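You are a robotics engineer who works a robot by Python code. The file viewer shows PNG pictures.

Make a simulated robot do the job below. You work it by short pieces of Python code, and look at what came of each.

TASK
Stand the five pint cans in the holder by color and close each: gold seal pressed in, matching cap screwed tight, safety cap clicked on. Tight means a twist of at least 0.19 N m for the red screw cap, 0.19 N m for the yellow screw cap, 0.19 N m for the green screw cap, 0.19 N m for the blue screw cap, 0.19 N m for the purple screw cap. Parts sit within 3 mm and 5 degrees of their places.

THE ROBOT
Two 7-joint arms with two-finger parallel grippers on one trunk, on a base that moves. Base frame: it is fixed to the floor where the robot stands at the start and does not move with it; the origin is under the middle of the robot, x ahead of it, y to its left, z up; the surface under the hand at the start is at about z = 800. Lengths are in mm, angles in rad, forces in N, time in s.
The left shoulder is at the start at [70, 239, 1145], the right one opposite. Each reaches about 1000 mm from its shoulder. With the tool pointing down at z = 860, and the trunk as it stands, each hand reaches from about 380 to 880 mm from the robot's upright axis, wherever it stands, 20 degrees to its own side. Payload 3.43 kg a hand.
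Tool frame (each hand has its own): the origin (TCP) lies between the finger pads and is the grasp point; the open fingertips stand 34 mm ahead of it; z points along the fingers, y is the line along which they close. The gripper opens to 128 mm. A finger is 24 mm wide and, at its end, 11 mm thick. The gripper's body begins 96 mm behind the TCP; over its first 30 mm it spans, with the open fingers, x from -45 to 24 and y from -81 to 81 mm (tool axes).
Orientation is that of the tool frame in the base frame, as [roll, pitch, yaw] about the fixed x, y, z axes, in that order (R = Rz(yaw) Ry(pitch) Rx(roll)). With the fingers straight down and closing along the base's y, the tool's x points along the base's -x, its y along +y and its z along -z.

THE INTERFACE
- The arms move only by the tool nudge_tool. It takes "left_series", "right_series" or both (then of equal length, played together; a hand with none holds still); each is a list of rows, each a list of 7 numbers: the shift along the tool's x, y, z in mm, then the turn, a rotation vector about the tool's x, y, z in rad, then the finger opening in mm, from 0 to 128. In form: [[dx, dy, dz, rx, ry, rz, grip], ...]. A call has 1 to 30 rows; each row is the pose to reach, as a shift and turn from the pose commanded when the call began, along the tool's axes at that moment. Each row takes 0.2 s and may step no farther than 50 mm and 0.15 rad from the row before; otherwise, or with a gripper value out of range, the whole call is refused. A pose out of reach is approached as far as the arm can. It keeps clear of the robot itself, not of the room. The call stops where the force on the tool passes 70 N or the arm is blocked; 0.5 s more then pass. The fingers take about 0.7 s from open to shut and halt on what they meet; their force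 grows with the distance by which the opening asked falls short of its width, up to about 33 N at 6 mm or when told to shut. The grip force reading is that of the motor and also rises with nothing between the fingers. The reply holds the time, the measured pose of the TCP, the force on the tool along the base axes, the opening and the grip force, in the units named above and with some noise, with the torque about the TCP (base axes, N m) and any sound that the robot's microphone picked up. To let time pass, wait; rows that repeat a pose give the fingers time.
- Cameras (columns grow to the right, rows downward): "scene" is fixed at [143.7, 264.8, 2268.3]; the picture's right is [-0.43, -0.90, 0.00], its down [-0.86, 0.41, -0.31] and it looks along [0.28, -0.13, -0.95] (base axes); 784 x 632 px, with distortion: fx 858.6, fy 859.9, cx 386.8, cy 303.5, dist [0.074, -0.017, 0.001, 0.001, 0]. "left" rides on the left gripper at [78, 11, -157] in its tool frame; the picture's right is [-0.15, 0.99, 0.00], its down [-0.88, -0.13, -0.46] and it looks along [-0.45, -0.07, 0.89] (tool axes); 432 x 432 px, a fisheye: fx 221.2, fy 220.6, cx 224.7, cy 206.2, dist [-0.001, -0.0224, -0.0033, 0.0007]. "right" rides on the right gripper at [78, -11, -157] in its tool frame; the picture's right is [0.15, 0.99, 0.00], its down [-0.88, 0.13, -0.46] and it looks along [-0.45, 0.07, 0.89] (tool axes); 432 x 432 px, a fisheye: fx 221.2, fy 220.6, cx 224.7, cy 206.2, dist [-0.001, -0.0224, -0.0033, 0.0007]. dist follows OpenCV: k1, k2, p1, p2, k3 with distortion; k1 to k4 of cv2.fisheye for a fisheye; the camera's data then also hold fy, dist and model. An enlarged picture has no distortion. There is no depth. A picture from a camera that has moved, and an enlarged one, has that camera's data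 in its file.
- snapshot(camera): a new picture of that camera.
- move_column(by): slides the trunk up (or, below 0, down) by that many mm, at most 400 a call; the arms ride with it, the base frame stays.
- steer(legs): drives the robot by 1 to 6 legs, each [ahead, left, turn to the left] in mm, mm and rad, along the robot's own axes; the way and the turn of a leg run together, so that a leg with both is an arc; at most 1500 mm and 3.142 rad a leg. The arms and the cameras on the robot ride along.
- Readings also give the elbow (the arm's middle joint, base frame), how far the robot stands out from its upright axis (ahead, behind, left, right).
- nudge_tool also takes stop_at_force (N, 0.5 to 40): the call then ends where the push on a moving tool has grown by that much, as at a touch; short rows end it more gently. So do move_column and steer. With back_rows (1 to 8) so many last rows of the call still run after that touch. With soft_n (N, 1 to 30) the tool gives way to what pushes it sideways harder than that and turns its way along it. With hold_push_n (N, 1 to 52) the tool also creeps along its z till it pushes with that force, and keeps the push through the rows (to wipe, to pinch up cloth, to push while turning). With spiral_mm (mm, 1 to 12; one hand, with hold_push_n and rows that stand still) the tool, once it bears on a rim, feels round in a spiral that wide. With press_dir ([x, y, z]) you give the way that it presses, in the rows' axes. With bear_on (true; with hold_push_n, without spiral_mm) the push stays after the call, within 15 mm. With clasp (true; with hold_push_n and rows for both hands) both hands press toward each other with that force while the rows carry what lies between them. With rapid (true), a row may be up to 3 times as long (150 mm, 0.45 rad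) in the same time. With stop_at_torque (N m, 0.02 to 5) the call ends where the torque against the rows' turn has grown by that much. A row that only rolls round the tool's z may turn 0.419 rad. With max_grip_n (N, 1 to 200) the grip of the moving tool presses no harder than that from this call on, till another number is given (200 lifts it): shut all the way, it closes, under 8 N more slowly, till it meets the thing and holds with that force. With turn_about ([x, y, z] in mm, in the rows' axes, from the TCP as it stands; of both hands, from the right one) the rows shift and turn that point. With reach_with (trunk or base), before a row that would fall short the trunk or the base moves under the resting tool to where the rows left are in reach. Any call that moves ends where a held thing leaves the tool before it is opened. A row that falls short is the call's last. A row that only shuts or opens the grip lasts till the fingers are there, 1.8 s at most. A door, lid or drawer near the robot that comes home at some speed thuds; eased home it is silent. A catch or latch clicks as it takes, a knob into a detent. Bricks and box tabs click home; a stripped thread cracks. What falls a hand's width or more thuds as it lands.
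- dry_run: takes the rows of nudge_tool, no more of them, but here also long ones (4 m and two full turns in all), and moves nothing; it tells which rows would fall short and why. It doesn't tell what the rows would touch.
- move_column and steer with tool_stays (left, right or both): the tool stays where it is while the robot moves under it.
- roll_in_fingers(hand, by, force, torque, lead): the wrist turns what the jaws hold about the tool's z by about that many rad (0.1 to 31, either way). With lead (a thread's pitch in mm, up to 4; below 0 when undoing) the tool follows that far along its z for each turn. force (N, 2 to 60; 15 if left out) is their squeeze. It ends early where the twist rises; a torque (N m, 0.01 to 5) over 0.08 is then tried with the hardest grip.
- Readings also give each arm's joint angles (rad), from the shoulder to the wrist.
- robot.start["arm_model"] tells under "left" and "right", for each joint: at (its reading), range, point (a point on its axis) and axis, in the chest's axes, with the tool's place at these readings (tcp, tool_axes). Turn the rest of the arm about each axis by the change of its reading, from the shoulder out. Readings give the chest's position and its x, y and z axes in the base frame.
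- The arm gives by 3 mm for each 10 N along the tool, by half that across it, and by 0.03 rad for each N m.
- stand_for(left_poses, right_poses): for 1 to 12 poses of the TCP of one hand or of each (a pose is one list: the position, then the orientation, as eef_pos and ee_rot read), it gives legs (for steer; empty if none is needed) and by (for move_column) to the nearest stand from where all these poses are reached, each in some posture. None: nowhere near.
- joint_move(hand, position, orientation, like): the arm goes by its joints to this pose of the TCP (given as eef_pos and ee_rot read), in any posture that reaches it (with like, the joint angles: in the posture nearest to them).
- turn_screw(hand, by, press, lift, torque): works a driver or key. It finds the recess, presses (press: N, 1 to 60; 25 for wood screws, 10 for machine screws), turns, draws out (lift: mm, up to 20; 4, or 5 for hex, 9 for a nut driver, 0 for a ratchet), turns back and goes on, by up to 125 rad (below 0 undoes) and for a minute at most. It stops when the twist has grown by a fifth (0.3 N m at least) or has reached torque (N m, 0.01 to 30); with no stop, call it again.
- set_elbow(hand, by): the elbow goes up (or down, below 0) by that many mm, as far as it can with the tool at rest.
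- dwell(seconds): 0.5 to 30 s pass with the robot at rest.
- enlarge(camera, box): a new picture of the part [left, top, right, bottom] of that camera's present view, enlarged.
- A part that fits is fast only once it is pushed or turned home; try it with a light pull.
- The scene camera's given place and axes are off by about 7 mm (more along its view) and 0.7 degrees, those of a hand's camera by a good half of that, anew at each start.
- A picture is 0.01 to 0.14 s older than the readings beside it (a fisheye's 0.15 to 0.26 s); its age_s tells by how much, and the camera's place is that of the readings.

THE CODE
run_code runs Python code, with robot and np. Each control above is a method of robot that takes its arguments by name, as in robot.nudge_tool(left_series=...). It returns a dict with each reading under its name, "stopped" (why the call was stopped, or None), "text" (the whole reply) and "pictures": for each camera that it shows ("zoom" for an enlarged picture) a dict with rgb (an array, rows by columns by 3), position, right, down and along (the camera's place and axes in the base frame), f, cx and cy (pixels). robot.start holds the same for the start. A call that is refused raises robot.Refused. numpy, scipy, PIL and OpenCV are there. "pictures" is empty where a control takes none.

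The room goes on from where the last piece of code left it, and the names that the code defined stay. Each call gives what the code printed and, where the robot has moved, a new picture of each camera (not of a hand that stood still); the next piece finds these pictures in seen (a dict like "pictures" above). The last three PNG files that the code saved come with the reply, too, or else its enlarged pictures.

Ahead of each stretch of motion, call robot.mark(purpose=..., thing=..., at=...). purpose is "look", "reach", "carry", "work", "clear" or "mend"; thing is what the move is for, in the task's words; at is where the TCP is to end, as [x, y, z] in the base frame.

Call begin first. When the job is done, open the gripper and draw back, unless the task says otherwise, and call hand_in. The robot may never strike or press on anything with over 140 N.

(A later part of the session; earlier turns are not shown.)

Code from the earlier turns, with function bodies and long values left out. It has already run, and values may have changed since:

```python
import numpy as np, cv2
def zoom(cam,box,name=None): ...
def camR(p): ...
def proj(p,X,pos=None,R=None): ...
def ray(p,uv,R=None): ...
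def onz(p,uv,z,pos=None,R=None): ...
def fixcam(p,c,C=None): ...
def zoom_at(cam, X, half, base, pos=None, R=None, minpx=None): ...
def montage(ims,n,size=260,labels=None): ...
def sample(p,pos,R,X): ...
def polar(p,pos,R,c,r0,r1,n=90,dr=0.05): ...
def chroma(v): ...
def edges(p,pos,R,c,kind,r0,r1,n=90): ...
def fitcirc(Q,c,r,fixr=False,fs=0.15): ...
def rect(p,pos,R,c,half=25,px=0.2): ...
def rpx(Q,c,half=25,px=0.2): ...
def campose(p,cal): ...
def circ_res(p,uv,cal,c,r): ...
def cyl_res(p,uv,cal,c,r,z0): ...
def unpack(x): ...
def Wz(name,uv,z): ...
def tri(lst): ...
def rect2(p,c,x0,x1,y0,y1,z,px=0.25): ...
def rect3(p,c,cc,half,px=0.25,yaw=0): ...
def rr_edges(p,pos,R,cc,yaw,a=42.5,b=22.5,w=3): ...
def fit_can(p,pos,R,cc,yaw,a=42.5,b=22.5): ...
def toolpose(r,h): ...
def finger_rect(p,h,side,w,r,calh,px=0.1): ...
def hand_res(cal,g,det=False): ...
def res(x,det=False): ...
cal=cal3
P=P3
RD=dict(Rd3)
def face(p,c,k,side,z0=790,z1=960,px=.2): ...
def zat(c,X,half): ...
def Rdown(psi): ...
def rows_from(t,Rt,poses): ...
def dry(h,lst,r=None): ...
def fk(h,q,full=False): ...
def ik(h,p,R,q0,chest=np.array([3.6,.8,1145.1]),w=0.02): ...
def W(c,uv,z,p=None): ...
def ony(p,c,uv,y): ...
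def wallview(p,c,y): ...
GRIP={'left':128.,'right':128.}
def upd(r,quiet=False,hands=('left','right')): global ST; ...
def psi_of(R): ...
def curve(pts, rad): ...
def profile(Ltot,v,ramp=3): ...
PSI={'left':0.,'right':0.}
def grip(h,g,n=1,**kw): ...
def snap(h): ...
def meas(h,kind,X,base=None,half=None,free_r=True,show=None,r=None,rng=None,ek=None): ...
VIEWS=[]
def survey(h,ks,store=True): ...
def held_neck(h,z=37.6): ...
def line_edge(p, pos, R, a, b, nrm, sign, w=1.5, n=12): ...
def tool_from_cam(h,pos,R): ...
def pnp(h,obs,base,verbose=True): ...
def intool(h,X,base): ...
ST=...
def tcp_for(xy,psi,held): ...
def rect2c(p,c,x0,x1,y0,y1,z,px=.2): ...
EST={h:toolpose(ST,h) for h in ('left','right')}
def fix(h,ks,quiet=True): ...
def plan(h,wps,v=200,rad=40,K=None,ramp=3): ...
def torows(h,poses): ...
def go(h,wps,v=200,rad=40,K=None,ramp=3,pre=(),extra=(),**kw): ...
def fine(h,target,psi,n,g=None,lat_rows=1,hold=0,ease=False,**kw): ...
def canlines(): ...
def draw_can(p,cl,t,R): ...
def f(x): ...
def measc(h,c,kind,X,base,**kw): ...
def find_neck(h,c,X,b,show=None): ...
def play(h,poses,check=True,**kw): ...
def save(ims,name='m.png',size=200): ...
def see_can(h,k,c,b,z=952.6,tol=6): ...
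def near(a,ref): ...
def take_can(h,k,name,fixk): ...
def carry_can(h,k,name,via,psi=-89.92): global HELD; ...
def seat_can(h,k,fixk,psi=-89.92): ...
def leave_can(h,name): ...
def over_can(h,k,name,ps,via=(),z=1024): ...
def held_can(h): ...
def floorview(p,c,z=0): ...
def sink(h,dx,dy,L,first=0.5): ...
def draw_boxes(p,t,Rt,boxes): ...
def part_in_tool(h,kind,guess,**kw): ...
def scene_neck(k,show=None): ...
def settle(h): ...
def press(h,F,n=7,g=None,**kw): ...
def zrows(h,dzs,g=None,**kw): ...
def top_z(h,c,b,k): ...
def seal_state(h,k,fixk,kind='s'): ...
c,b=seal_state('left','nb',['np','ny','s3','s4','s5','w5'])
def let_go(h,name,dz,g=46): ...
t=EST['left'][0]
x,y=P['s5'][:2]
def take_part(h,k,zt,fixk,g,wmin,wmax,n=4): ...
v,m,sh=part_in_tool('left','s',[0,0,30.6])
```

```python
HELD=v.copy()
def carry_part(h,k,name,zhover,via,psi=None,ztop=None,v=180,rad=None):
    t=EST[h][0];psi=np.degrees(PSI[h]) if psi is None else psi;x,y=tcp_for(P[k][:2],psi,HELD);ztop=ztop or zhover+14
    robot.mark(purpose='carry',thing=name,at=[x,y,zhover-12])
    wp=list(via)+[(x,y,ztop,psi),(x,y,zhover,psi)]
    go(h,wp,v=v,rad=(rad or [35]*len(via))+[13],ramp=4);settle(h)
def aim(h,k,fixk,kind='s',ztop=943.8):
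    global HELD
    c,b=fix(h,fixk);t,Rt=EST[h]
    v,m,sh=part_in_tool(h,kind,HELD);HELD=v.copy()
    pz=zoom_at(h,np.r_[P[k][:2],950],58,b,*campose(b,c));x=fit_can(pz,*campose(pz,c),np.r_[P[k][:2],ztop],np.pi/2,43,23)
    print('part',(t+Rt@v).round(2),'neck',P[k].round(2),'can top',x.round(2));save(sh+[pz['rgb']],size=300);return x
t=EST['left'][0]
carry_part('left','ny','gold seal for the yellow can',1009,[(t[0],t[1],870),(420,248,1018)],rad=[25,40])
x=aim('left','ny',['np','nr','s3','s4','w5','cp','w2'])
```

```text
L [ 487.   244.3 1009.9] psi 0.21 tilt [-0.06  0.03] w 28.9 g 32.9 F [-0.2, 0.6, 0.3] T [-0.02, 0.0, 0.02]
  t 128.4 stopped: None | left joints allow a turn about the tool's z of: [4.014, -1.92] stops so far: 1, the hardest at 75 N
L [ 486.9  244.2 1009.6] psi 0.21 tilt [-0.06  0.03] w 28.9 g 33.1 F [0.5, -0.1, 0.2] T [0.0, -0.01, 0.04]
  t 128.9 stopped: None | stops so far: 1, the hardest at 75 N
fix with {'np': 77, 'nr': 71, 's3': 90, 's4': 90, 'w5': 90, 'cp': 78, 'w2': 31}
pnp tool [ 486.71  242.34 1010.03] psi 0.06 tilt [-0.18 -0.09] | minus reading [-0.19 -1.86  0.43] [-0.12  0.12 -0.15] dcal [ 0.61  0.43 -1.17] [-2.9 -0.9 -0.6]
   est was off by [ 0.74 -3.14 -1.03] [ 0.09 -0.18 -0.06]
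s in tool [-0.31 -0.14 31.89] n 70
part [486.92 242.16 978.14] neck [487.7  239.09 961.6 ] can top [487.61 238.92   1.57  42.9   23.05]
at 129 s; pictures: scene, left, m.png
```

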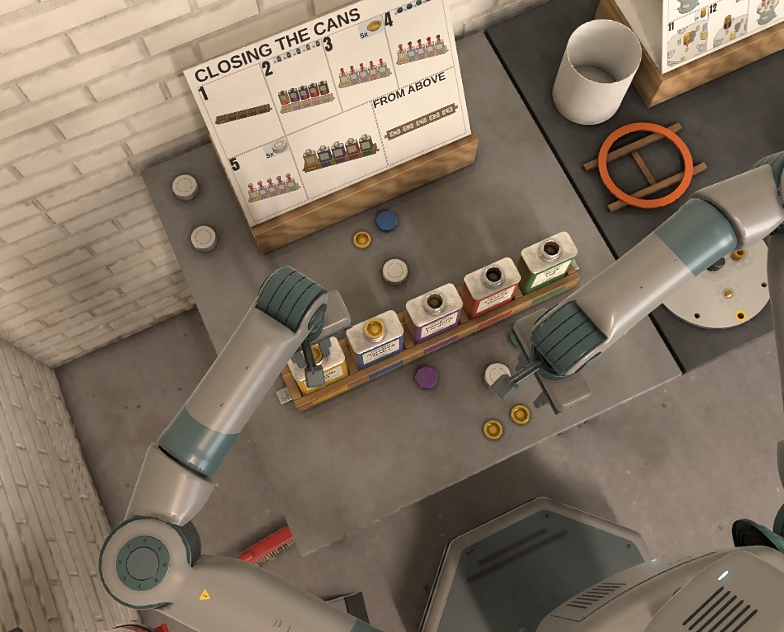

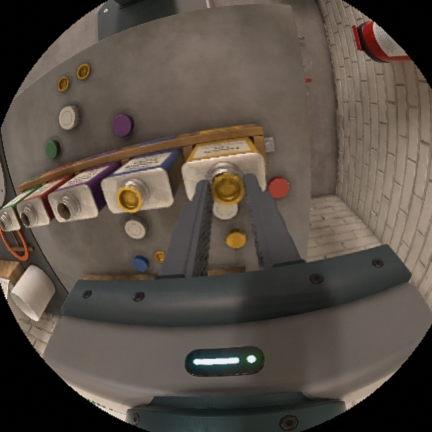

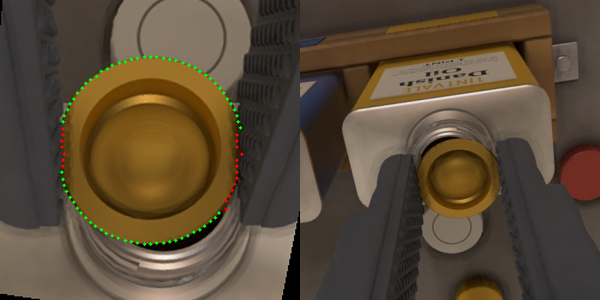

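```python
def set_in(h,k,zc,over=1.8):
    # lower the held part until its top would be at zc - over
    t,Rt=EST[h];psi=np.degrees(PSI[h]);tx=tcp_for(P[k][:2],psi,HELD);z0=t[2];z1=zc+HELD[2]-over
    n=int(np.clip(np.ceil((z0-z1)/2.2),4,12));u=np.arange(1,n+1)/n
    zs=z0+(z1-z0)*(0.5*u+0.5*(1-np.cos(np.pi*u))/2)
    return play(h,[(np.r_[tx,z],Rdown(PSI[h]),0.) for z in list(zs)+[z1]],check=False,stop_at_force=9)
def part_now(h,k,fixk,kind='s'):
    c,b=fix(h,fixk);t,Rt=EST[h]
    v,m,sh=part_in_tool(h,kind,HELD);X=t+Rt@v;print('centre',X.round(2),'neck',P[k].round(2));save(sh+[m['p']['rgb']],size=250);return X
def press_seal(h,k,name,fixk):
    set_in(h,k,963.8);X=part_now(h,k,fixk)
    assert X[2]<966 and np.linalg.norm(X[:2]-P[k][:2])<1.6,'seal not in the neck'
    robot.mark(purpose='work',thing=name,at=[X[0],X[1],EST[h][0][2]-1])
    r=press(h,38,n=8);X=part_now(h,k,fixk);return r,X
r,X=press_seal('left','ny','gold seal in the yellow can',['np','nr','s3','s4','w5','cp'])
```

```text
L [486.8 238.1 998.3] psi 0.21 tilt [ 0.4  -0.03] w 28.9 g 33.1 F [1.0, 0.3, 8.8] T [-0.04, -0.01, 0.0]
  t 131.0 stopped: None | left joints allow a turn about the tool's z of: [4.014, -1.92] stops so far: 1, the hardest at 75 N
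fix with {'np': 77, 'nr': 68, 's3': 90, 's4': 90, 'w5': 90, 'cp': 68}
pnp tool [486.53 236.63 998.07] psi 0.08 tilt [ 0.04 -0.2 ] | minus reading [-0.27 -1.47 -0.23] [-0.17  0.37 -0.12] dcal [ 0.69  0.92 -1.46] [-4.8  4.5  1.1]
   est was off by [ 0.87  2.6  -4.18] [ 0.2   0.03 -0.08]
s in tool [-0.29 -0.1  31.77] n 77
centre [486.83 236.41 966.3 ] neck [487.7  239.09 961.6 ]
Traceback (most recent call last):
  File "code79", line 16, in <module>
    r,X=press_seal('left','ny','gold seal in the yellow can',['np','nr','s3','s4','w5','cp'])
        ~~~~~~~~~~^^^^^^^^^^^^^^^^^^^^^^^^^^^^^^^^^^^^^^^^^^^^^^^^^^^^^^^^^^^^^^^^^^^^^^^^^^^
  File "code79", line 13, in press_seal
    assert X[2]<966 and np.linalg.norm(X[:2]-P[k][:2])<1.6,'seal not in the neck'
           ^^^^^^^^^^^^^^^^^^^^^^^^^^^^^^^^^^^^^^^^^^^^^^^
AssertionError: seal not in the neck
at 131 s; pictures: scene, left, m.png
```

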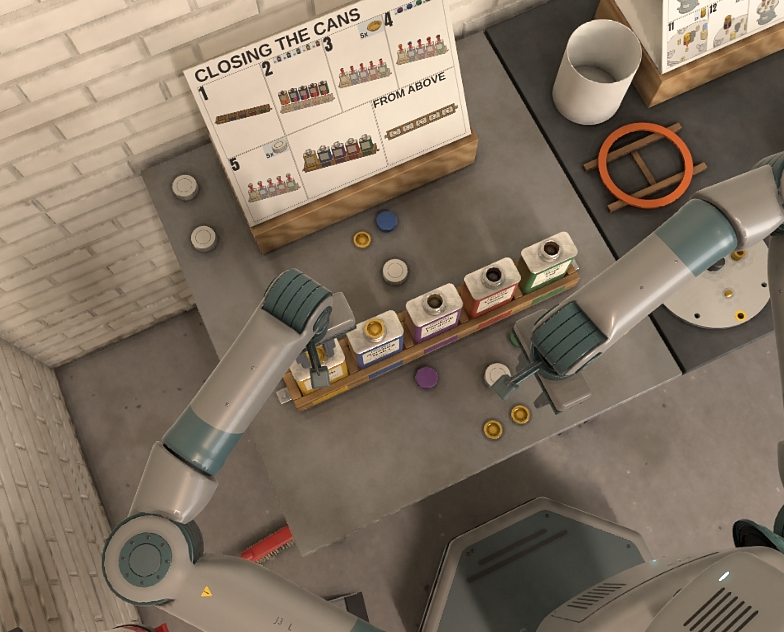

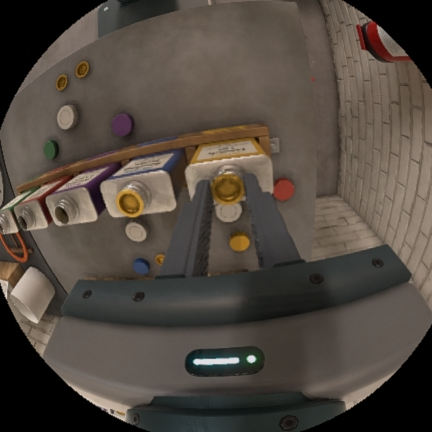

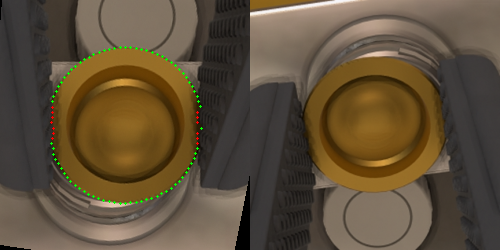

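```python
def slide(h,d,n=3,hold=2,**kw):
    t,Rt=EST[h];d=np.array(d,float)
    return play(h,[(t+d*min(1,(i+1)/n),Rt,GRIP[h]) for i in range(n+hold)],check=False,**kw)
r=slide('left',[0.8,2.5,0.5])
X=part_now('left','ny',['np','nr','s3','s4','w5','cp'])
```

```text
L [487.7 240.7 994.3] psi 0.21 tilt [0.23 0.21] w 28.9 g 33.0 F [-1.1, -0.6, 3.2] T [0.01, 0.05, 0.02]
  t 132.2 stopped: None | left joints allow a turn about the tool's z of: [4.014, -1.92] stops so far: 1, the hardest at 75 N
fix with {'np': 40, 'nr': 27, 's3': 26, 's4': 31, 'w5': 90, 'cp': 60}
pnp tool [487.07 237.38 996.26] psi -0.03 tilt [ 0.32 -0.2 ] | minus reading [-0.63 -3.32  1.96] [-0.41 -0.09 -0.24] dcal [-0.41 -0.1  -2.45] [-0.7  5.2  0.2]
   est was off by [0.26 1.75 2.31] [0.   0.29 0.11]
s in tool [-0.29 -0.11 31.73] n 73
centre [487.53 237.15 964.52] neck [487.7  239.09 961.6 ]
at 132 s; pictures: scene, left, m.png
```

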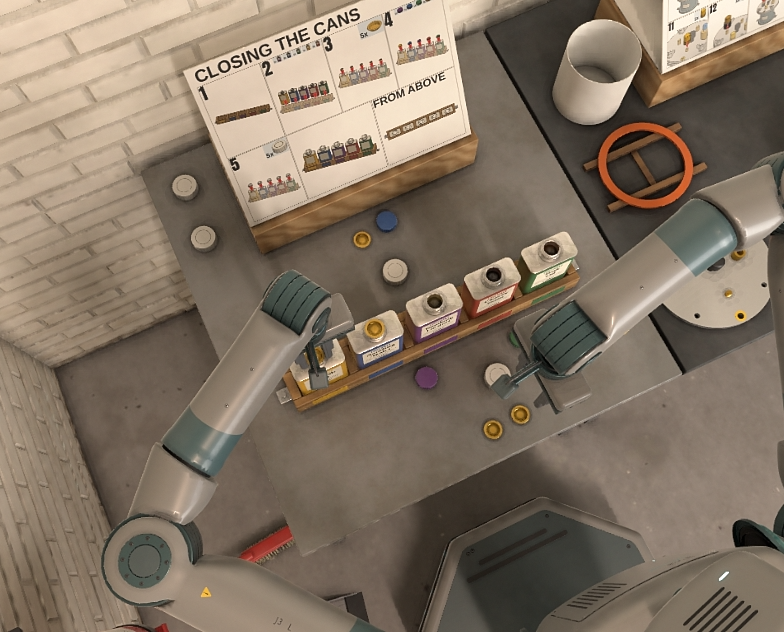

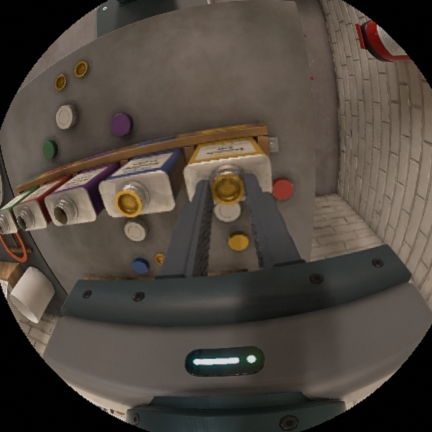

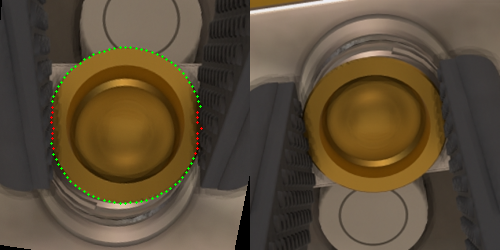

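```python
def fix(h,ks):
    base=snap(h);out={};c=cal[h]
    for k in ks:
        try: out[k]=meas(h,k[0],P[k],base)
        except Exception as e: pass
    good={k:m for k,m in out.items() if m['n']>=65}
    if len(good)<len(out) and good:
        c,t,Rt=pnp(h,good,base,False)
        for k in out:
            if k not in good:
                m=measc(h,c,k[0],P[k],base);out[k]=m
                if m['n']>=65 and np.linalg.norm(m['c']-P[k])<3: good[k]=m
    c,t,Rt=pnp(h,good,base,False)
    dev={k:round(float(np.median(abs(cyl_res(m['p'],m['uv'],c,P[k],RD['c'],P[k][2]-13) if k[0]=='c' else circ_res(m['p'],m['uv'],c,P[k],RD[k[0]])))),2) for k,m in good.items()}
    print('fix',t.round(2),'psi %.2f'%np.degrees(psi_of(Rt)),'tilt',np.degrees(Rt[:2,2]).round(2),'est-true',(EST[h][0]-t).round(1),'read-true',(toolpose(ST,h)[0]-t).round(1),dev,'bad',[k for k in out if k not in good])
    VIEWS.append(dict(h=h,pose=toolpose(ST,h),base=base,obs=good,c=c,P={k:P[k].copy() for k in good}))
    EST[h]=(t,Rt);return c,base
r=settle('left');FK=['np','nr','s3','s4','w5','cp']
X=part_now('left','ny',FK)
assert X[2]<964.5 and np.linalg.norm(X[:2]-P['ny'][:2])<1.6
robot.mark(purpose='work',thing='gold seal in the yellow can',at=[X[0],X[1],994])
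r=press('left',38,n=8);X=part_now('left','ny',FK)
```

```text
L [487.6 240.5 994.3] psi 0.26 tilt [0.4  0.38] w 28.9 g 32.6 F [0.3, 0.2, 2.3] T [0.01, 0.01, 0.0]
  t 132.7 stopped: None | stops so far: 1, the hardest at 75 N
fix [487.22 239.45 994.96] psi 0.12 tilt [0.28 0.25] est-true [-0.2 -2.1  1.3] read-true [ 0.4  1.1 -0.7] {'np': 0.05, 'nr': 0.05, 's3': 0.06, 's4': 0.08, 'w5': 0.06, 'cp': 0.11} bad []
s in tool [-0.29 -0.1  31.74] n 74
centre [487.66 239.49 963.22] neck [487.7  239.09 961.6 ]
L [487.9 240.6 993.3] psi 0.26 tilt [0.86 0.1 ] w 29.0 g 32.6 F [-0.5, 4.1, 38.1] T [0.07, 0.06, 0.0]
  t 134.4 stopped: None | left joints allow a turn about the tool's z of: [4.014, -1.92] heard: snap stops so far: 1, the hardest at 75 N
fix [487.02 238.99 992.32] psi 0.21 tilt [0.82 0.11] est-true [0.9 1.6 1. ] read-true [0.9 1.6 1. ] {'np': 0.07, 'nr': 0.03, 's3': 0.06, 's4': 0.05, 'w5': 0.04, 'cp': 0.13} bad []
s in tool [-2.400e-01 -1.000e-02  3.005e+01] n 74
centre [487.69 239.03 962.27] neck [487.7  239.09 961.6 ]
at 134 s; pictures: scene, m.png
```

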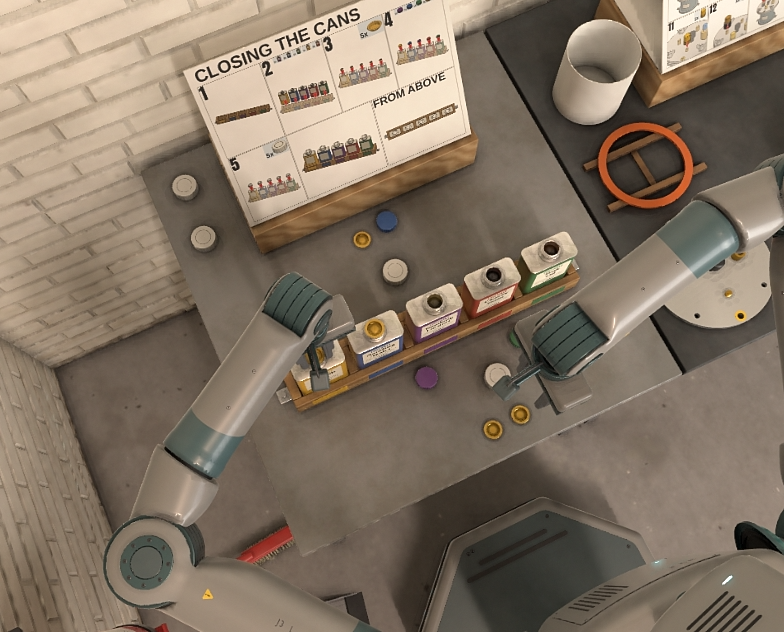

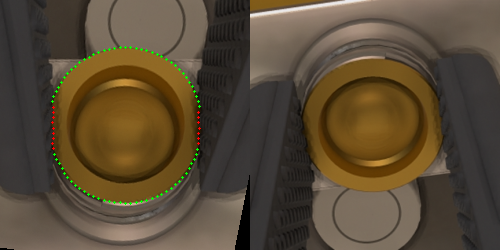

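```python
def pull(h,k,fixk,F,kind='s'):
    d=F/1.92+2.0
    r=zrows(h,[.27*d,.55*d,.78*d,.93*d,d,d,d,d]);X=part_now(h,k,fixk,kind)
    return r[h+'_mean force'][2],X
f,X=pull('left','ny',FK,38.1)
```

```text
L [487.5 239.6 995. ] psi 0.21 tilt [0.23 0.15] w 28.9 g 32.9 F [0.8, 0.5, -4.5] T [0.0, 0.01, 0.01]
  t 136.1 stopped: None | left joints allow a turn about the tool's z of: [4.014, -1.92] stops so far: 1, the hardest at 75 N
  mean force [-0.16, 0.03, -3.39]
fix [487.25 239.24 995.11] psi 0.06 tilt [0.17 0.25] est-true [ 0.2  0.4 -0.1] read-true [ 0.2  0.4 -0.1] {'np': 0.06, 'nr': 0.08, 's3': 0.06, 's4': 0.08, 'w5': 0.04, 'cp': 0.07} bad []
s in tool [-1.200e-01  1.000e-02  2.974e+01] n 74
centre [487.46 239.39 965.38] neck [487.7  239.09 961.6 ]
at 136 s; pictures: scene, left, m.png
```

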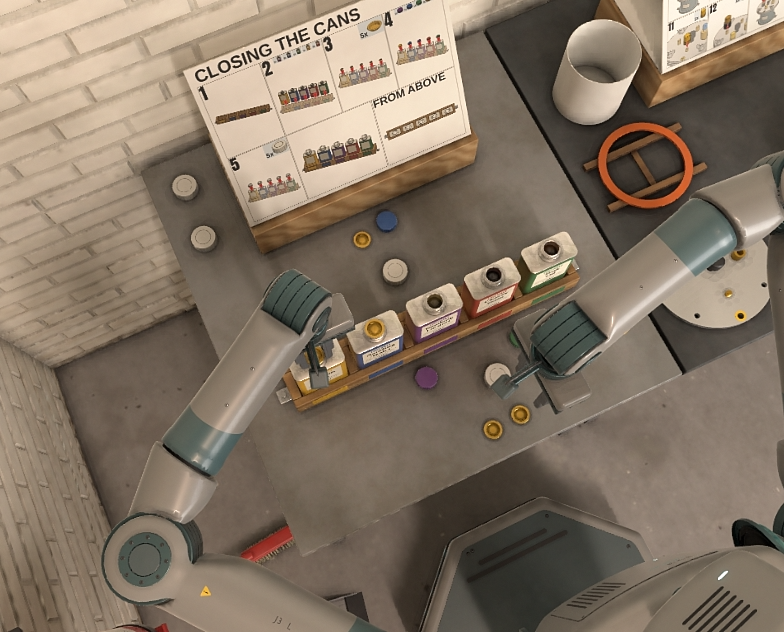

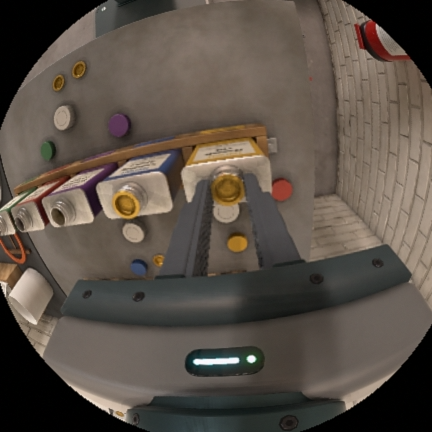

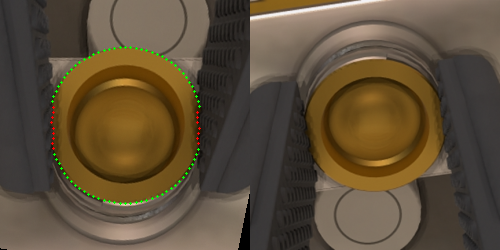

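```python
r=let_go('left','gold seal in the yellow can',4.7,52)
t=EST['left'][0];r=go('left',[(t[0],t[1],1030)],v=120,ramp=2)
x,y=P['s4'][:2];robot.mark(purpose='reach',thing='gold seal',at=[x,y,838])
r=go('right',[(x,y,900,-90),(x,y,848,-90)],v=180,rad=30,ramp=4);r=settle('right')
take_part('right','s4',30.3,['s4','s3','w5','cp','cg'],40,28.5,32)
v,m,sh=part_in_tool('right','s',[0,0,30.6]);save(sh,size=200)
```

```text
L [487.9 241.1 990.8] psi 0.21 tilt [0.23 0.03] w 51.8 g 0.0 F [0.6, -0.1, 0.1] T [-0.02, -0.01, 0.0]
  t 137.2 stopped: None | left joints allow a turn about the tool's z of: [4.014, -1.92] stops so far: 1, the hardest at 75 N
L [ 486.9  239.6 1031.1] psi 0.15 tilt [ 0.   -0.32] w 51.8 g 0.1 F [-0.6, 0.5, 1.1] T [-0.01, -0.04, -0.03]
  t 138.3 stopped: None | left joints allow a turn about the tool's z of: [4.014, -1.92] stops so far: 1, the hardest at 75 N
R [286.3 -37.6 846.9] psi -90.05 tilt [ 0.03 -0.06] w 45.9 g 0.0 F [-0.4, -0.9, -0.3] T [-0.01, -0.01, 0.02]
  t 140.5 stopped: None | right joints allow a turn about the tool's z of: [2.618, -3.316] stops so far: 1, the hardest at 75 N
R [286.1 -37.6 846.9] psi -90.05 tilt [ 0.03 -0.06] w 45.9 g 0.1 F [-0.6, -0.1, -0.1] T [0.01, 0.0, -0.02]
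  t 141.0 stopped: None | stops so far: 1, the hardest at 75 N
fix [287.11 -38.54 847.53] psi -89.95 tilt [0.18 0.07] est-true [ 0.8 -0.6  0.5] read-true [-1.   0.9 -0.6] {'s4': 0.05, 's3': 0.03, 'w5': 0.04, 'cp': 0.05} bad ['cg']
s4 moved [0.01 0.05] n 90 r 15.53
R [288.3 -38.2 837.1] psi -90.05 tilt [ 0.02 -0.06] w 39.9 g 0.0 F [0.4, 0.9, 0.2] T [0.02, -0.01, 0.0]
  t 142.7 stopped: None | right joints allow a turn about the tool's z of: [2.618, -3.316] stops so far: 1, the hardest at 75 N
R [288.  -37.9 837.3] psi -90.05 tilt [ 0.02 -0.17] w 29.1 g 33.3 F [0.6, -0.5, -0.4] T [0.02, 0.02, 0.04]
  t 143.2 stopped: None | right joints allow a turn about the tool's z of: [2.618, -3.316] stops so far: 1, the hardest at 75 N
s in tool [ 1.200e-01 -1.000e-02  3.024e+01] n 70
at 143 s; pictures: scene, right, left, m.png
```

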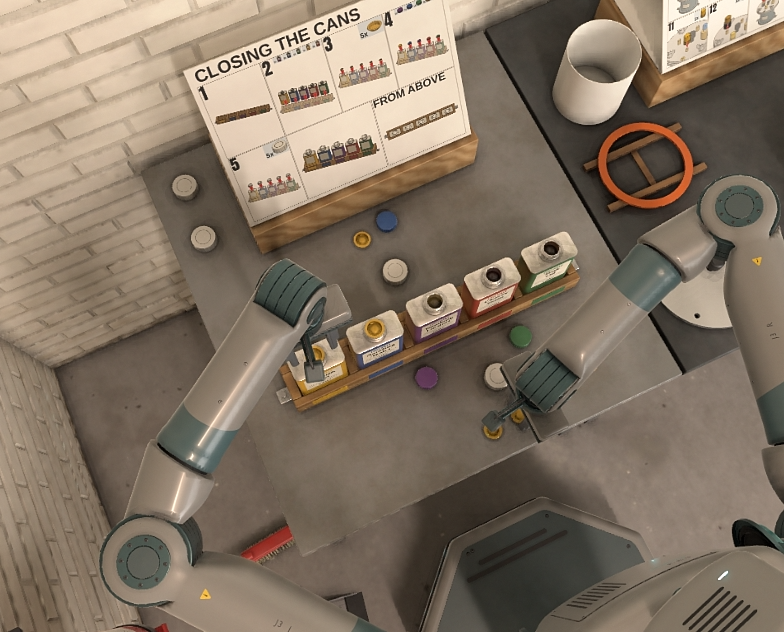

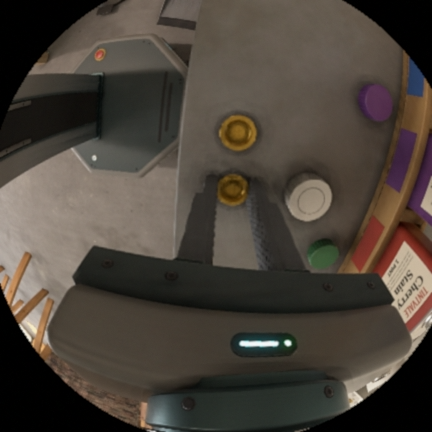

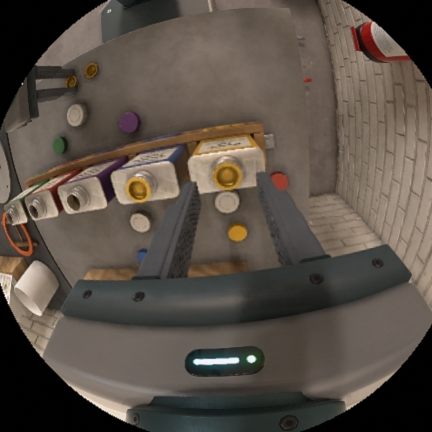

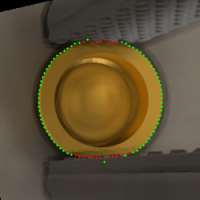

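```python
HELD=v.copy();t=EST['right'][0]
carry_part('right','ng','gold seal for the green can',1004,[(t[0],t[1],870),(420,-150,1020)],rad=[25,40],ztop=1020)
FK=['nr','np','s3','w5','w4','cg','s1']
x=aim('right','ng',FK)
```

```text
R [ 490.1 -175.6 1004.1] psi -90.05 tilt [ 0.02 -0.06] w 29.1 g 32.5 F [-0.3, -0.4, -0.2] T [-0.02, -0.03, 0.0]
  t 146.3 stopped: None | right joints allow a turn about the tool's z of: [3.665, -2.443] stops so far: 1, the hardest at 75 N
R [ 490.  -175.6 1003.8] psi -90.05 tilt [ 0.02 -0.06] w 29.1 g 32.5 F [-0.2, 0.4, 0.8] T [-0.04, 0.03, -0.03]
  t 146.8 stopped: None | stops so far: 1, the hardest at 75 N
fix [ 489.6  -176.64 1005.43] psi -89.95 tilt [ 0.01 -0.18] est-true [-0.1  0.2 -1.4] read-true [ 0.4  1.  -1.6] {'nr': 0.22, 'np': 2.5, 's3': 0.05, 'w5': 0.04, 'w4': 0.03, 's1': 0.07} bad ['cg']
s in tool [ 0.06 -0.04 30.38] n 69
part [ 489.56 -176.67  975.04] neck [ 489.51 -176.29  961.6 ] can top [ 489.4  -176.31    1.57   43.17   23.13]
at 147 s; pictures: scene, right, m.png
```

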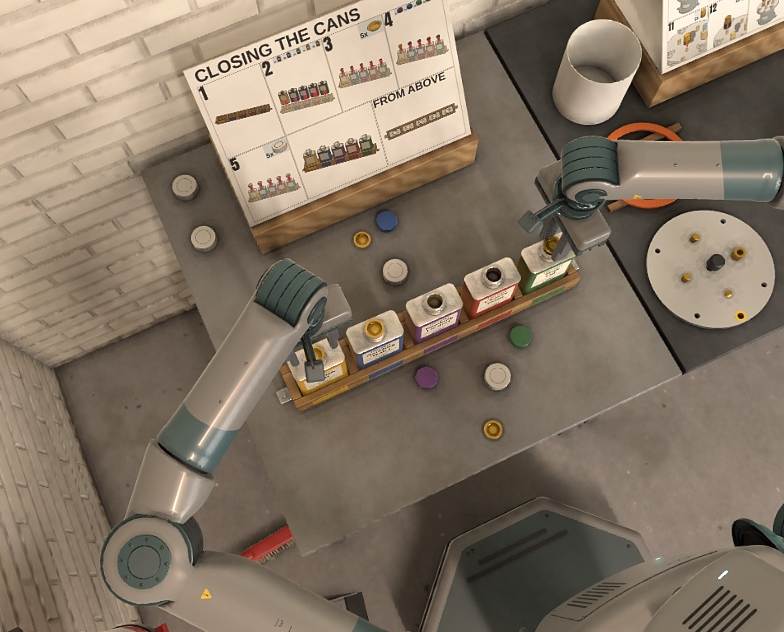

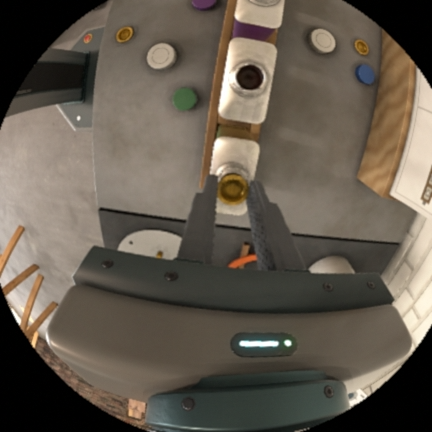

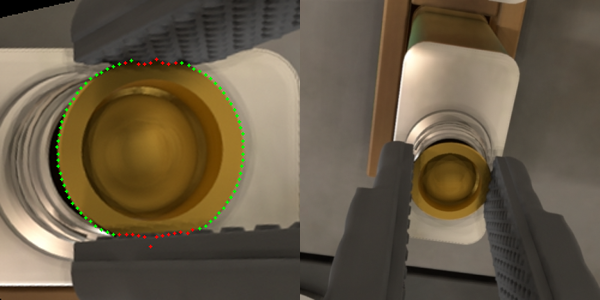

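```python
def fix(h,ks):
    base=snap(h);out={};c=cal[h]
    pos,R=campose(base,c)
    for k in ks:
        uv=proj(base,P[k],pos,R)[0]
        if uv.min()<16 or uv.max()>416: continue
        try: out[k]=meas(h,k[0],P[k],base)
        except Exception as e: pass
    good={k:m for k,m in out.items() if m['n']>=65}
    if len(good)<len(out) and good:
        c,t,Rt=pnp(h,good,base,False)
        for k in out:
            if k not in good:
                m=measc(h,c,k[0],P[k],base);out[k]=m
                if m['n']>=65 and np.linalg.norm(m['c']-P[k])<3: good[k]=m
    while True:
        c,t,Rt=pnp(h,good,base,False)
        dev={k:round(float(np.median(abs(cyl_res(m['p'],m['uv'],c,P[k],RD['c'],P[k][2]-13) if k[0]=='c' else circ_res(m['p'],m['uv'],c,P[k],RD[k[0]])))),2) for k,m in good.items()}
        if not dev or max(dev.values())<0.4: break
        good.pop(max(dev,key=dev.get))
    print('fix',t.round(2),'psi %.2f'%np.degrees(psi_of(Rt)),'tilt',np.degrees(Rt[:2,2]).round(2),'est-true',(EST[h][0]-t).round(1),'read-true',(toolpose(ST,h)[0]-t).round(1),dev,'bad',[k for k in out if k not in good])
    VIEWS.append(dict(h=h,pose=toolpose(ST,h),base=base,obs=good,c=c,P={k:P[k].copy() for k in good}))
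    EST[h]=(t,Rt);return c,base
def set_in(h,k,zc,over=1.5,gain=0.75):
    t,Rt=EST[h];psi=np.degrees(PSI[h]);tx=tcp_for(P[k][:2],psi,HELD);tx=t[:2]+gain*(tx-t[:2]);z0=t[2];z1=zc+HELD[2]-over
    n=int(np.clip(np.ceil((z0-z1)/2.2),4,12));u=np.arange(1,n+1)/n
    zs=z0+(z1-z0)*(0.5*u+0.5*(1-np.cos(np.pi*u))/2)
    return play(h,[(np.r_[tx,z],Rdown(PSI[h]),0.) for z in list(zs)+[z1,z1]],check=False,stop_at_force=9)
def press_seal(h,k,name,fixk):
    set_in(h,k,963.3);X=part_now(h,k,fixk)
    assert X[2]<965.3 and np.linalg.norm(X[:2]-P[k][:2])<1.6,'seal not in the neck'
    robot.mark(purpose='work',thing=name,at=[X[0],X[1],EST[h][0][2]-1])
    r=press(h,38,n=8);X=part_now(h,k,fixk);assert 'snap' in r['text'],'no snap'
    f,X=pull(h,k,fixk,r[h+'_contact_force'][2]-1.5);return f,X
c,b=fix('right',FK)
f,X=press_seal('right','ng','gold seal in the green can',FK)
```

```text
fix [ 489.51 -176.94 1004.9 ] psi -89.96 tilt [ 0.02 -0.08] est-true [0.1 0.3 0.5] read-true [ 0.5  1.3 -1.1] {'nr': 0.01, 's3': 0.05, 'w5': 0.04, 'w4': 0.04, 's1': 0.05} bad ['cg']
R [ 489.6 -176.3  993.5] psi -90.05 tilt [ 0.02 -0.17] w 29.1 g 33.0 F [-0.1, -2.6, 6.1] T [-0.09, 0.03, -0.06]
  t 148.5 stopped: None | right joints allow a turn about the tool's z of: [3.491, -2.443] stops so far: 1, the hardest at 75 N
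fix [ 489.26 -175.77  994.23] psi -89.99 tilt [ 0.06 -0.17] est-true [ 0.3 -0.7 -2. ] read-true [ 0.3 -0.5 -0.7] {'nr': 0.02, 's3': 0.04, 'w5': 0.07, 'w4': 0.13, 's1': 0.09} bad ['cg']
s in tool [1.00e-02 2.00e-02 3.04e+01] n 68
centre [ 489.31 -175.85  963.83] neck [ 489.51 -176.29  961.6 ]
R [ 488.6 -176.   992.2] psi -90.10 tilt [ 0.09 -0.06] w 29.2 g 32.8 F [0.2, -4.5, 38.2] T [-0.12, 0.29, -0.05]
  t 150.3 stopped: None | right joints allow a turn about the tool's z of: [3.491, -2.443] heard: snap stops so far: 1, the hardest at 75 N
fix [ 489.36 -176.05  992.77] psi -90.09 tilt [ 0.15 -0.09] est-true [-0.8  0.  -0.6] read-true [-0.8  0.  -0.6] {'nr': 0.02, 's3': 0.04, 'w5': 0.04, 'w4': 0.08, 's1': 0.06} bad ['cg']
s in tool [ 0.1  -0.06 29.62] n 69
centre [ 489.38 -176.    963.15] neck [ 489.51 -176.29  961.6 ]
R [ 490.5 -175.3  994.3] psi -90.05 tilt [-0.09 -0.06] w 29.1 g 33.2 F [-0.9, 0.0, -3.5] T [0.02, 0.05, -0.05]
  t 152.0 stopped: None | right joints allow a turn about the tool's z of: [3.491, -2.443] stops so far: 1, the hardest at 75 N
  mean force [-0.25, 0.19, -3.55]
fix [ 489.71 -175.85  995.03] psi -89.95 tilt [-0.03 -0.09] est-true [ 0.8  0.5 -0.7] read-true [ 0.8  0.5 -0.7] {'nr': 0.03, 's3': 0.04, 'w5': 0.03, 'w4': 0.11, 's1': 0.06} bad ['cg']
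s in tool [ 0.03 -0.09 29.75] n 69
centre [ 489.6  -175.86  965.28] neck [ 489.51 -176.29  961.6 ]
at 152 s; pictures: scene, right, m.png
```

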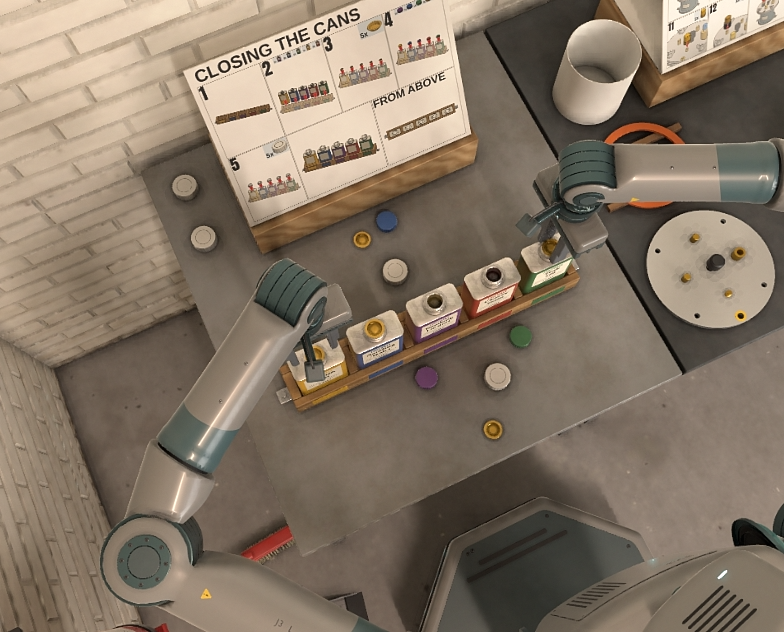

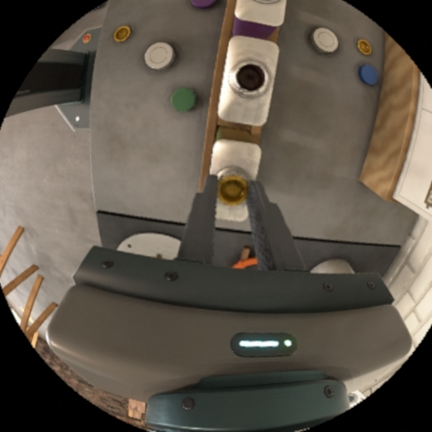

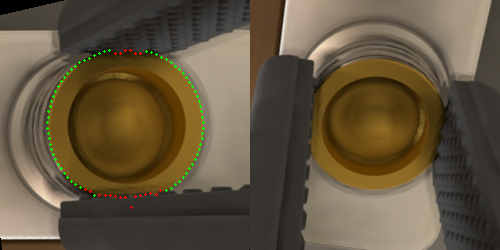

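```python
r=let_go('right','gold seal in the green can',4.0)
t=EST['right'][0];x,y=P['s3'][:2];robot.mark(purpose='reach',thing='gold seal',at=[x,y,838])
r=go('right',[(t[0],t[1],1014),(410,-115,1008),(x,y,885),(x,y,848)],v=180,rad=[12,40,25],ramp=4);r=settle('right')
take_part('right','s3',30.3,['s3','w5','cp','cg','w4'],40,28.5,32)
v,m,sh=part_in_tool('right','s',[0,0,30.6]);HELD=v.copy();t=EST['right'][0];assert abs(v[0])<2 and 27<v[2]<32.2
carry_part('right','nr','gold seal for the red can',1004,[(t[0],t[1],870),(415,-55,1020)],rad=[25,40],ztop=1020)
FK=['np','w5','w4','w3','cp','s1']
x=aim('right','nr',FK)
```

```text
R [ 490.6 -175.8  989.9] psi -89.93 tilt [-0.15  0.11] w 45.7 g 0.0 F [-0.3, -0.5, 0.2] T [-0.01, 0.03, 0.0]
  t 153.3 stopped: None | right joints allow a turn about the tool's z of: [3.491, -2.443] stops so far: 1, the hardest at 75 N
R [285.6  15.9 851.2] psi -89.93 tilt [-0.15 -0.  ] w 45.7 g 0.0 F [0.2, 1.0, -0.8] T [0.01, 0.0, 0.0]
  t 156.5 stopped: None | right joints allow a turn about the tool's z of: [2.618, -3.316] stops so far: 1, the hardest at 75 N
R [285.5  15.8 851.1] psi -89.93 tilt [-0.15  0.11] w 45.7 g 0.1 F [0.0, 0.1, -0.4] T [0.0, 0.0, 0.0]
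  t 157.0 stopped: None | stops so far: 1, the hardest at 75 N
fix [285.55  14.31 851.5 ] psi -90.02 tilt [-0.16  0.05] est-true [-1.   0.  -3.5] read-true [-0.   1.5 -0.4] {'s3': 0.03, 'cp': 0.08} bad ['w5', 'cg']
s3 moved [-0.   -0.01] n 90 r 15.53
R [284.6  17.  835.1] psi -89.93 tilt [-0.26 -0.  ] w 39.9 g 0.1 F [-0.8, -0.5, -0.2] T [-0.01, 0.01, -0.03]
  t 158.2 stopped: None | right joints allow a turn about the tool's z of: [2.618, -3.316] stops so far: 1, the hardest at 75 N
R [284.3  17.4 835.1] psi -89.93 tilt [-0.26 -0.  ] w 29.7 g 32.9 F [0.6, 0.1, 0.5] T [0.02, 0.04, -0.02]
  t 158.8 stopped: None | right joints allow a turn about the tool's z of: [2.618, -3.316] stops so far: 1, the hardest at 75 N
s in tool [-1.21 -0.06 29.19] n 78
R [ 488.6  -69.3 1003.1] psi -89.99 tilt [ 0.03 -0.17] w 29.7 g 32.8 F [0.0, -0.3, -0.2] T [0.0, -0.01, -0.02]
  t 161.8 stopped: None | right joints allow a turn about the tool's z of: [3.665, -2.618] stops so far: 1, the hardest at 75 N
R [ 488.4  -69.2 1002.9] psi -89.99 tilt [ 0.03 -0.17] w 29.7 g 33.6 F [0.3, -0.3, 0.5] T [-0.01, 0.01, 0.0]
  t 162.3 stopped: None | stops so far: 1, the hardest at 75 N
fix [ 488.06  -70.07 1003.17] psi -89.99 tilt [ 0.   -0.26] est-true [ 0.7 -1.1  0.8] read-true [ 0.3  0.9 -0.3] {'np': 0.03, 'w5': 0.03, 'w4': 0.11, 'cp': 0.12, 's1': 0.08} bad []
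s in tool [-1.21 -0.03 29.2 ] n 75
part [488.04 -71.41 973.97] neck [488.68 -72.37 961.6 ] can top [488.46 -72.28   1.57  43.02  23.04]
at 162 s; pictures: scene, right, m.png
```

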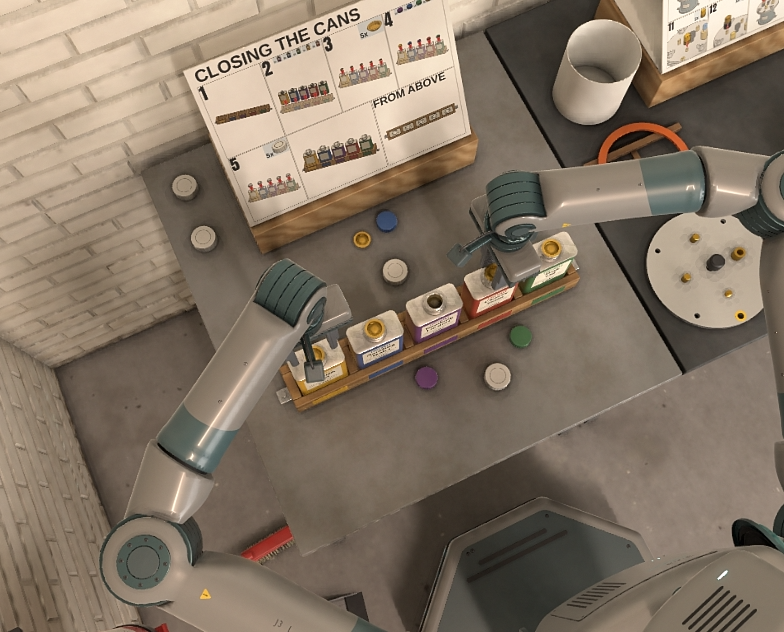

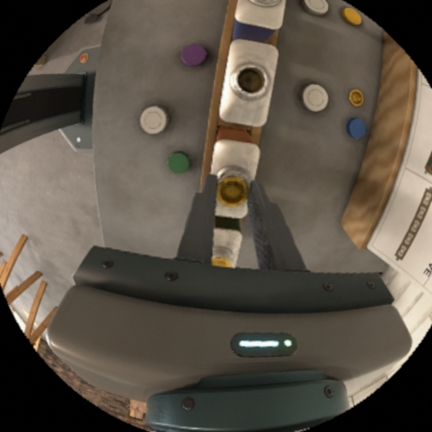

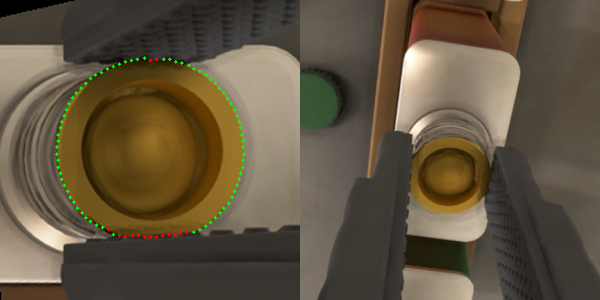

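```python
f,X=press_seal('right','nr','gold seal in the red can',FK)
```

```text
R [488.4 -70.7 992.1] psi -90.10 tilt [0.26 0.17] w 29.7 g 32.9 F [0.2, -0.2, 5.9] T [-0.06, -0.1, -0.01]
  t 164.0 stopped: None | right joints allow a turn about the tool's z of: [3.665, -2.618] stops so far: 1, the hardest at 75 N
fix [488.06 -71.68 992.77] psi -90.03 tilt [0.3  0.15] est-true [ 0.5  0.8 -1.8] read-true [ 0.3  1.  -0.7] {'np': 0.02, 'w5': 0.03, 'w4': 0.07, 's1': 0.07, 'cp': 0.12} bad []
s in tool [-1.42  0.04 29.68] n 76
centre [488.25 -73.03 963.09] neck [488.68 -72.37 961.6 ]
R [488.9 -70.6 991.7] psi -90.27 tilt [1.47 0.16] w 29.1 g 32.7 F [-3.3, -3.7, 37.4] T [-0.17, -0.37, -0.01]
  t 165.8 stopped: None | right joints allow a turn about the tool's z of: [3.665, -2.618] stops so far: 1, the hardest at 75 N
fix [488.36 -71.52 992.29] psi -90.14 tilt [1.48 0.11] est-true [ 0.5  0.9 -0.6] read-true [ 0.5  0.9 -0.6] {'np': 0.04, 'w5': 0.04, 'w4': 0.13, 's1': 0.09, 'cp': 0.09} bad []
s in tool [-0.75 -0.07 28.34] n 73
centre [489.01 -72.22 963.95] neck [488.68 -72.37 961.6 ]
Traceback (most recent call last):
  File "code87", line 2, in <module>
    f,X=press_seal('right','nr','gold seal in the red can',FK)
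        ~~~~~~~~~~^^^^^^^^^^^^^^^^^^^^^^^^^^^^^^^^^^^^^^^^^^^^
  File "code85", line 34, in press_seal
    r=press(h,38,n=8);X=part_now(h,k,fixk);assert 'snap' in r['text'],'no snap'
                                                  ^^^^^^^^^^^^^^^^^^^
AssertionError: no snap
at 166 s; pictures: scene, right, m.png
```

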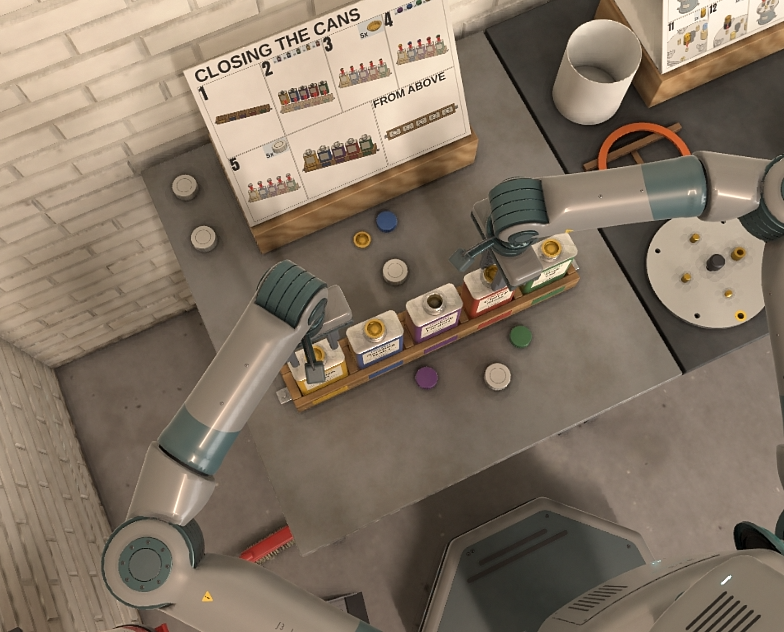

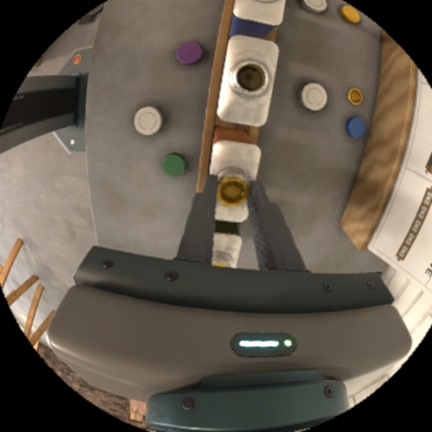

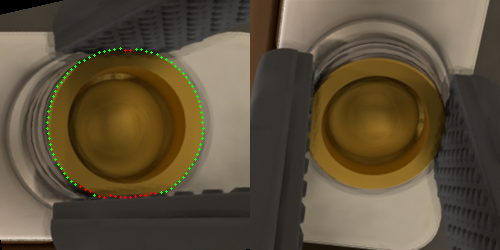

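```python
robot.mark(purpose='mend',thing='gold seal in the red can',at=[488.6,-72,995])
r=zrows('right',[5,11,15.5,18,18.5,18.5,21,21,21,21],g=[0,0,0,0,0,38,38,38,38,38])
X=part_now('right','nr',FK)
```

```text
R [488.1 -70.3 995.1] psi -89.99 tilt [0.09 0.17] w 38.5 g 0.1 F [-0.2, -0.3, 0.1] T [0.0, 0.02, -0.01]
  t 168.1 stopped: None | right joints allow a turn about the tool's z of: [3.665, -2.618] stops so far: 1, the hardest at 75 N
  mean force [0.12, 0.25, 0.04]
fix [487.66 -71.36 995.45] psi -90.02 tilt [0.15 0.12] est-true [ 0.4  1.1 -0.3] read-true [ 0.4  1.1 -0.3] {'np': 0.03, 'w5': 0.03, 'w4': 0.12, 'cp': 0.11, 's1': 0.08} bad []
s in tool [-1.06  1.3  31.56] n 90
centre [489.04 -72.36 963.9 ] neck [488.68 -72.37 961.6 ]
at 168 s; pictures: scene, right, m.png
```

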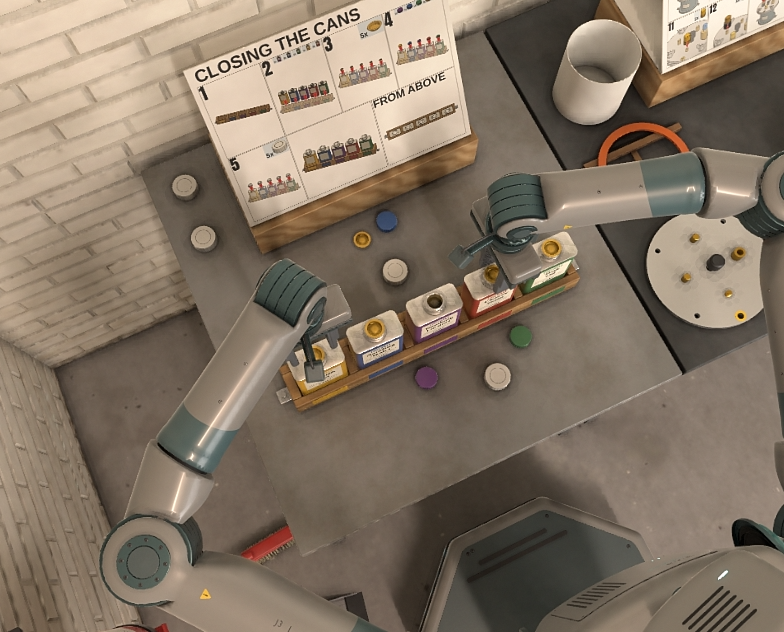

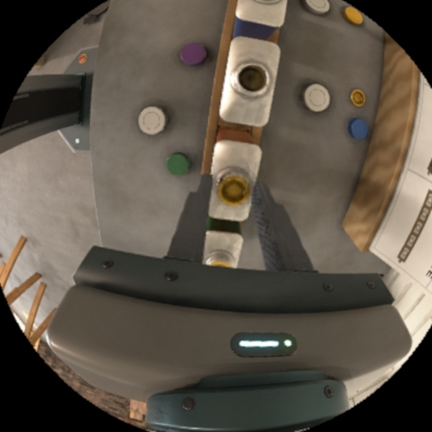

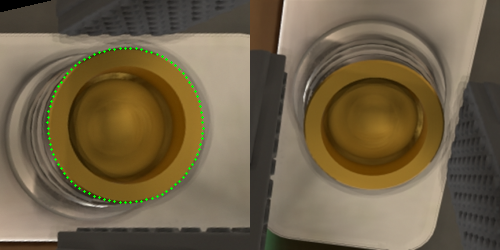

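```python
t,Rt=EST['right'];t=t+Rt@[-.9,1.0,0]
r=play('right',[(t,Rt,36.),(t,Rt,0.)],check=False)
HELD=np.array([0,0,31.5]);robot.mark(purpose='work',thing='gold seal in the red can',at=[488.6,-72,994])
r=press('right',38,n=9);X=part_now('right','nr',FK)
assert 'snap' in r['text']
f,X=pull('right','nr',FK,r['right_contact_force'][2]-1.5)
```

```text
R [488.4 -72.5 994.2] psi -89.99 tilt [0.09 0.17] w 29.4 g 33.0 F [-0.4, 0.2, -0.2] T [0.04, -0.01, 0.01]
  t 168.8 stopped: None | right joints allow a turn about the tool's z of: [3.665, -2.618] stops so far: 1, the hardest at 75 N
R [490.1 -71.7 992.9] psi -89.64 tilt [0.09 0.29] w 29.3 g 33.2 F [-1.1, -0.6, 37.8] T [-0.12, 0.31, 0.14]
  t 170.9 stopped: None | right joints allow a turn about the tool's z of: [3.665, -2.618] heard: snap stops so far: 1, the hardest at 75 N
fix [488.63 -72.58 992.74] psi -89.77 tilt [0.16 0.22] est-true [1.5 0.9 0.2] read-true [1.5 0.9 0.2] {'np': 0.03, 'w5': 0.03, 'w4': 0.08, 'cp': 0.11, 's1': 0.06} bad []
s in tool [ 0.15 -0.03 29.93] n 71
centre [488.68 -72.31 962.82] neck [488.68 -72.37 961.6 ]
R [489.5 -71.6 994. ] psi -90.05 tilt [0.21 0.11] w 29.3 g 32.8 F [-0.3, 0.3, -0.2] T [0.01, -0.03, 0.0]
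  t 173.2 stopped: None | right joints allow a turn about the tool's z of: [3.665, -2.618] stops so far: 1, the hardest at 75 N
  mean force [0.11, 0.01, 0.03]
fix [488.48 -72.59 994.12] psi -90.03 tilt [0.08 0.08] est-true [ 1.   1.  -0.1] read-true [ 1.   1.  -0.1] {'np': 0.02, 'w5': 0.03, 'w4': 0.06, 'cp': 0.17, 's1': 0.06} bad []
s in tool [ 3.000e-02 -1.000e-02  3.019e+01] n 74
centre [488.51 -72.52 963.93] neck [488.68 -72.37 961.6 ]
at 173 s; pictures: scene, right, m.png
```

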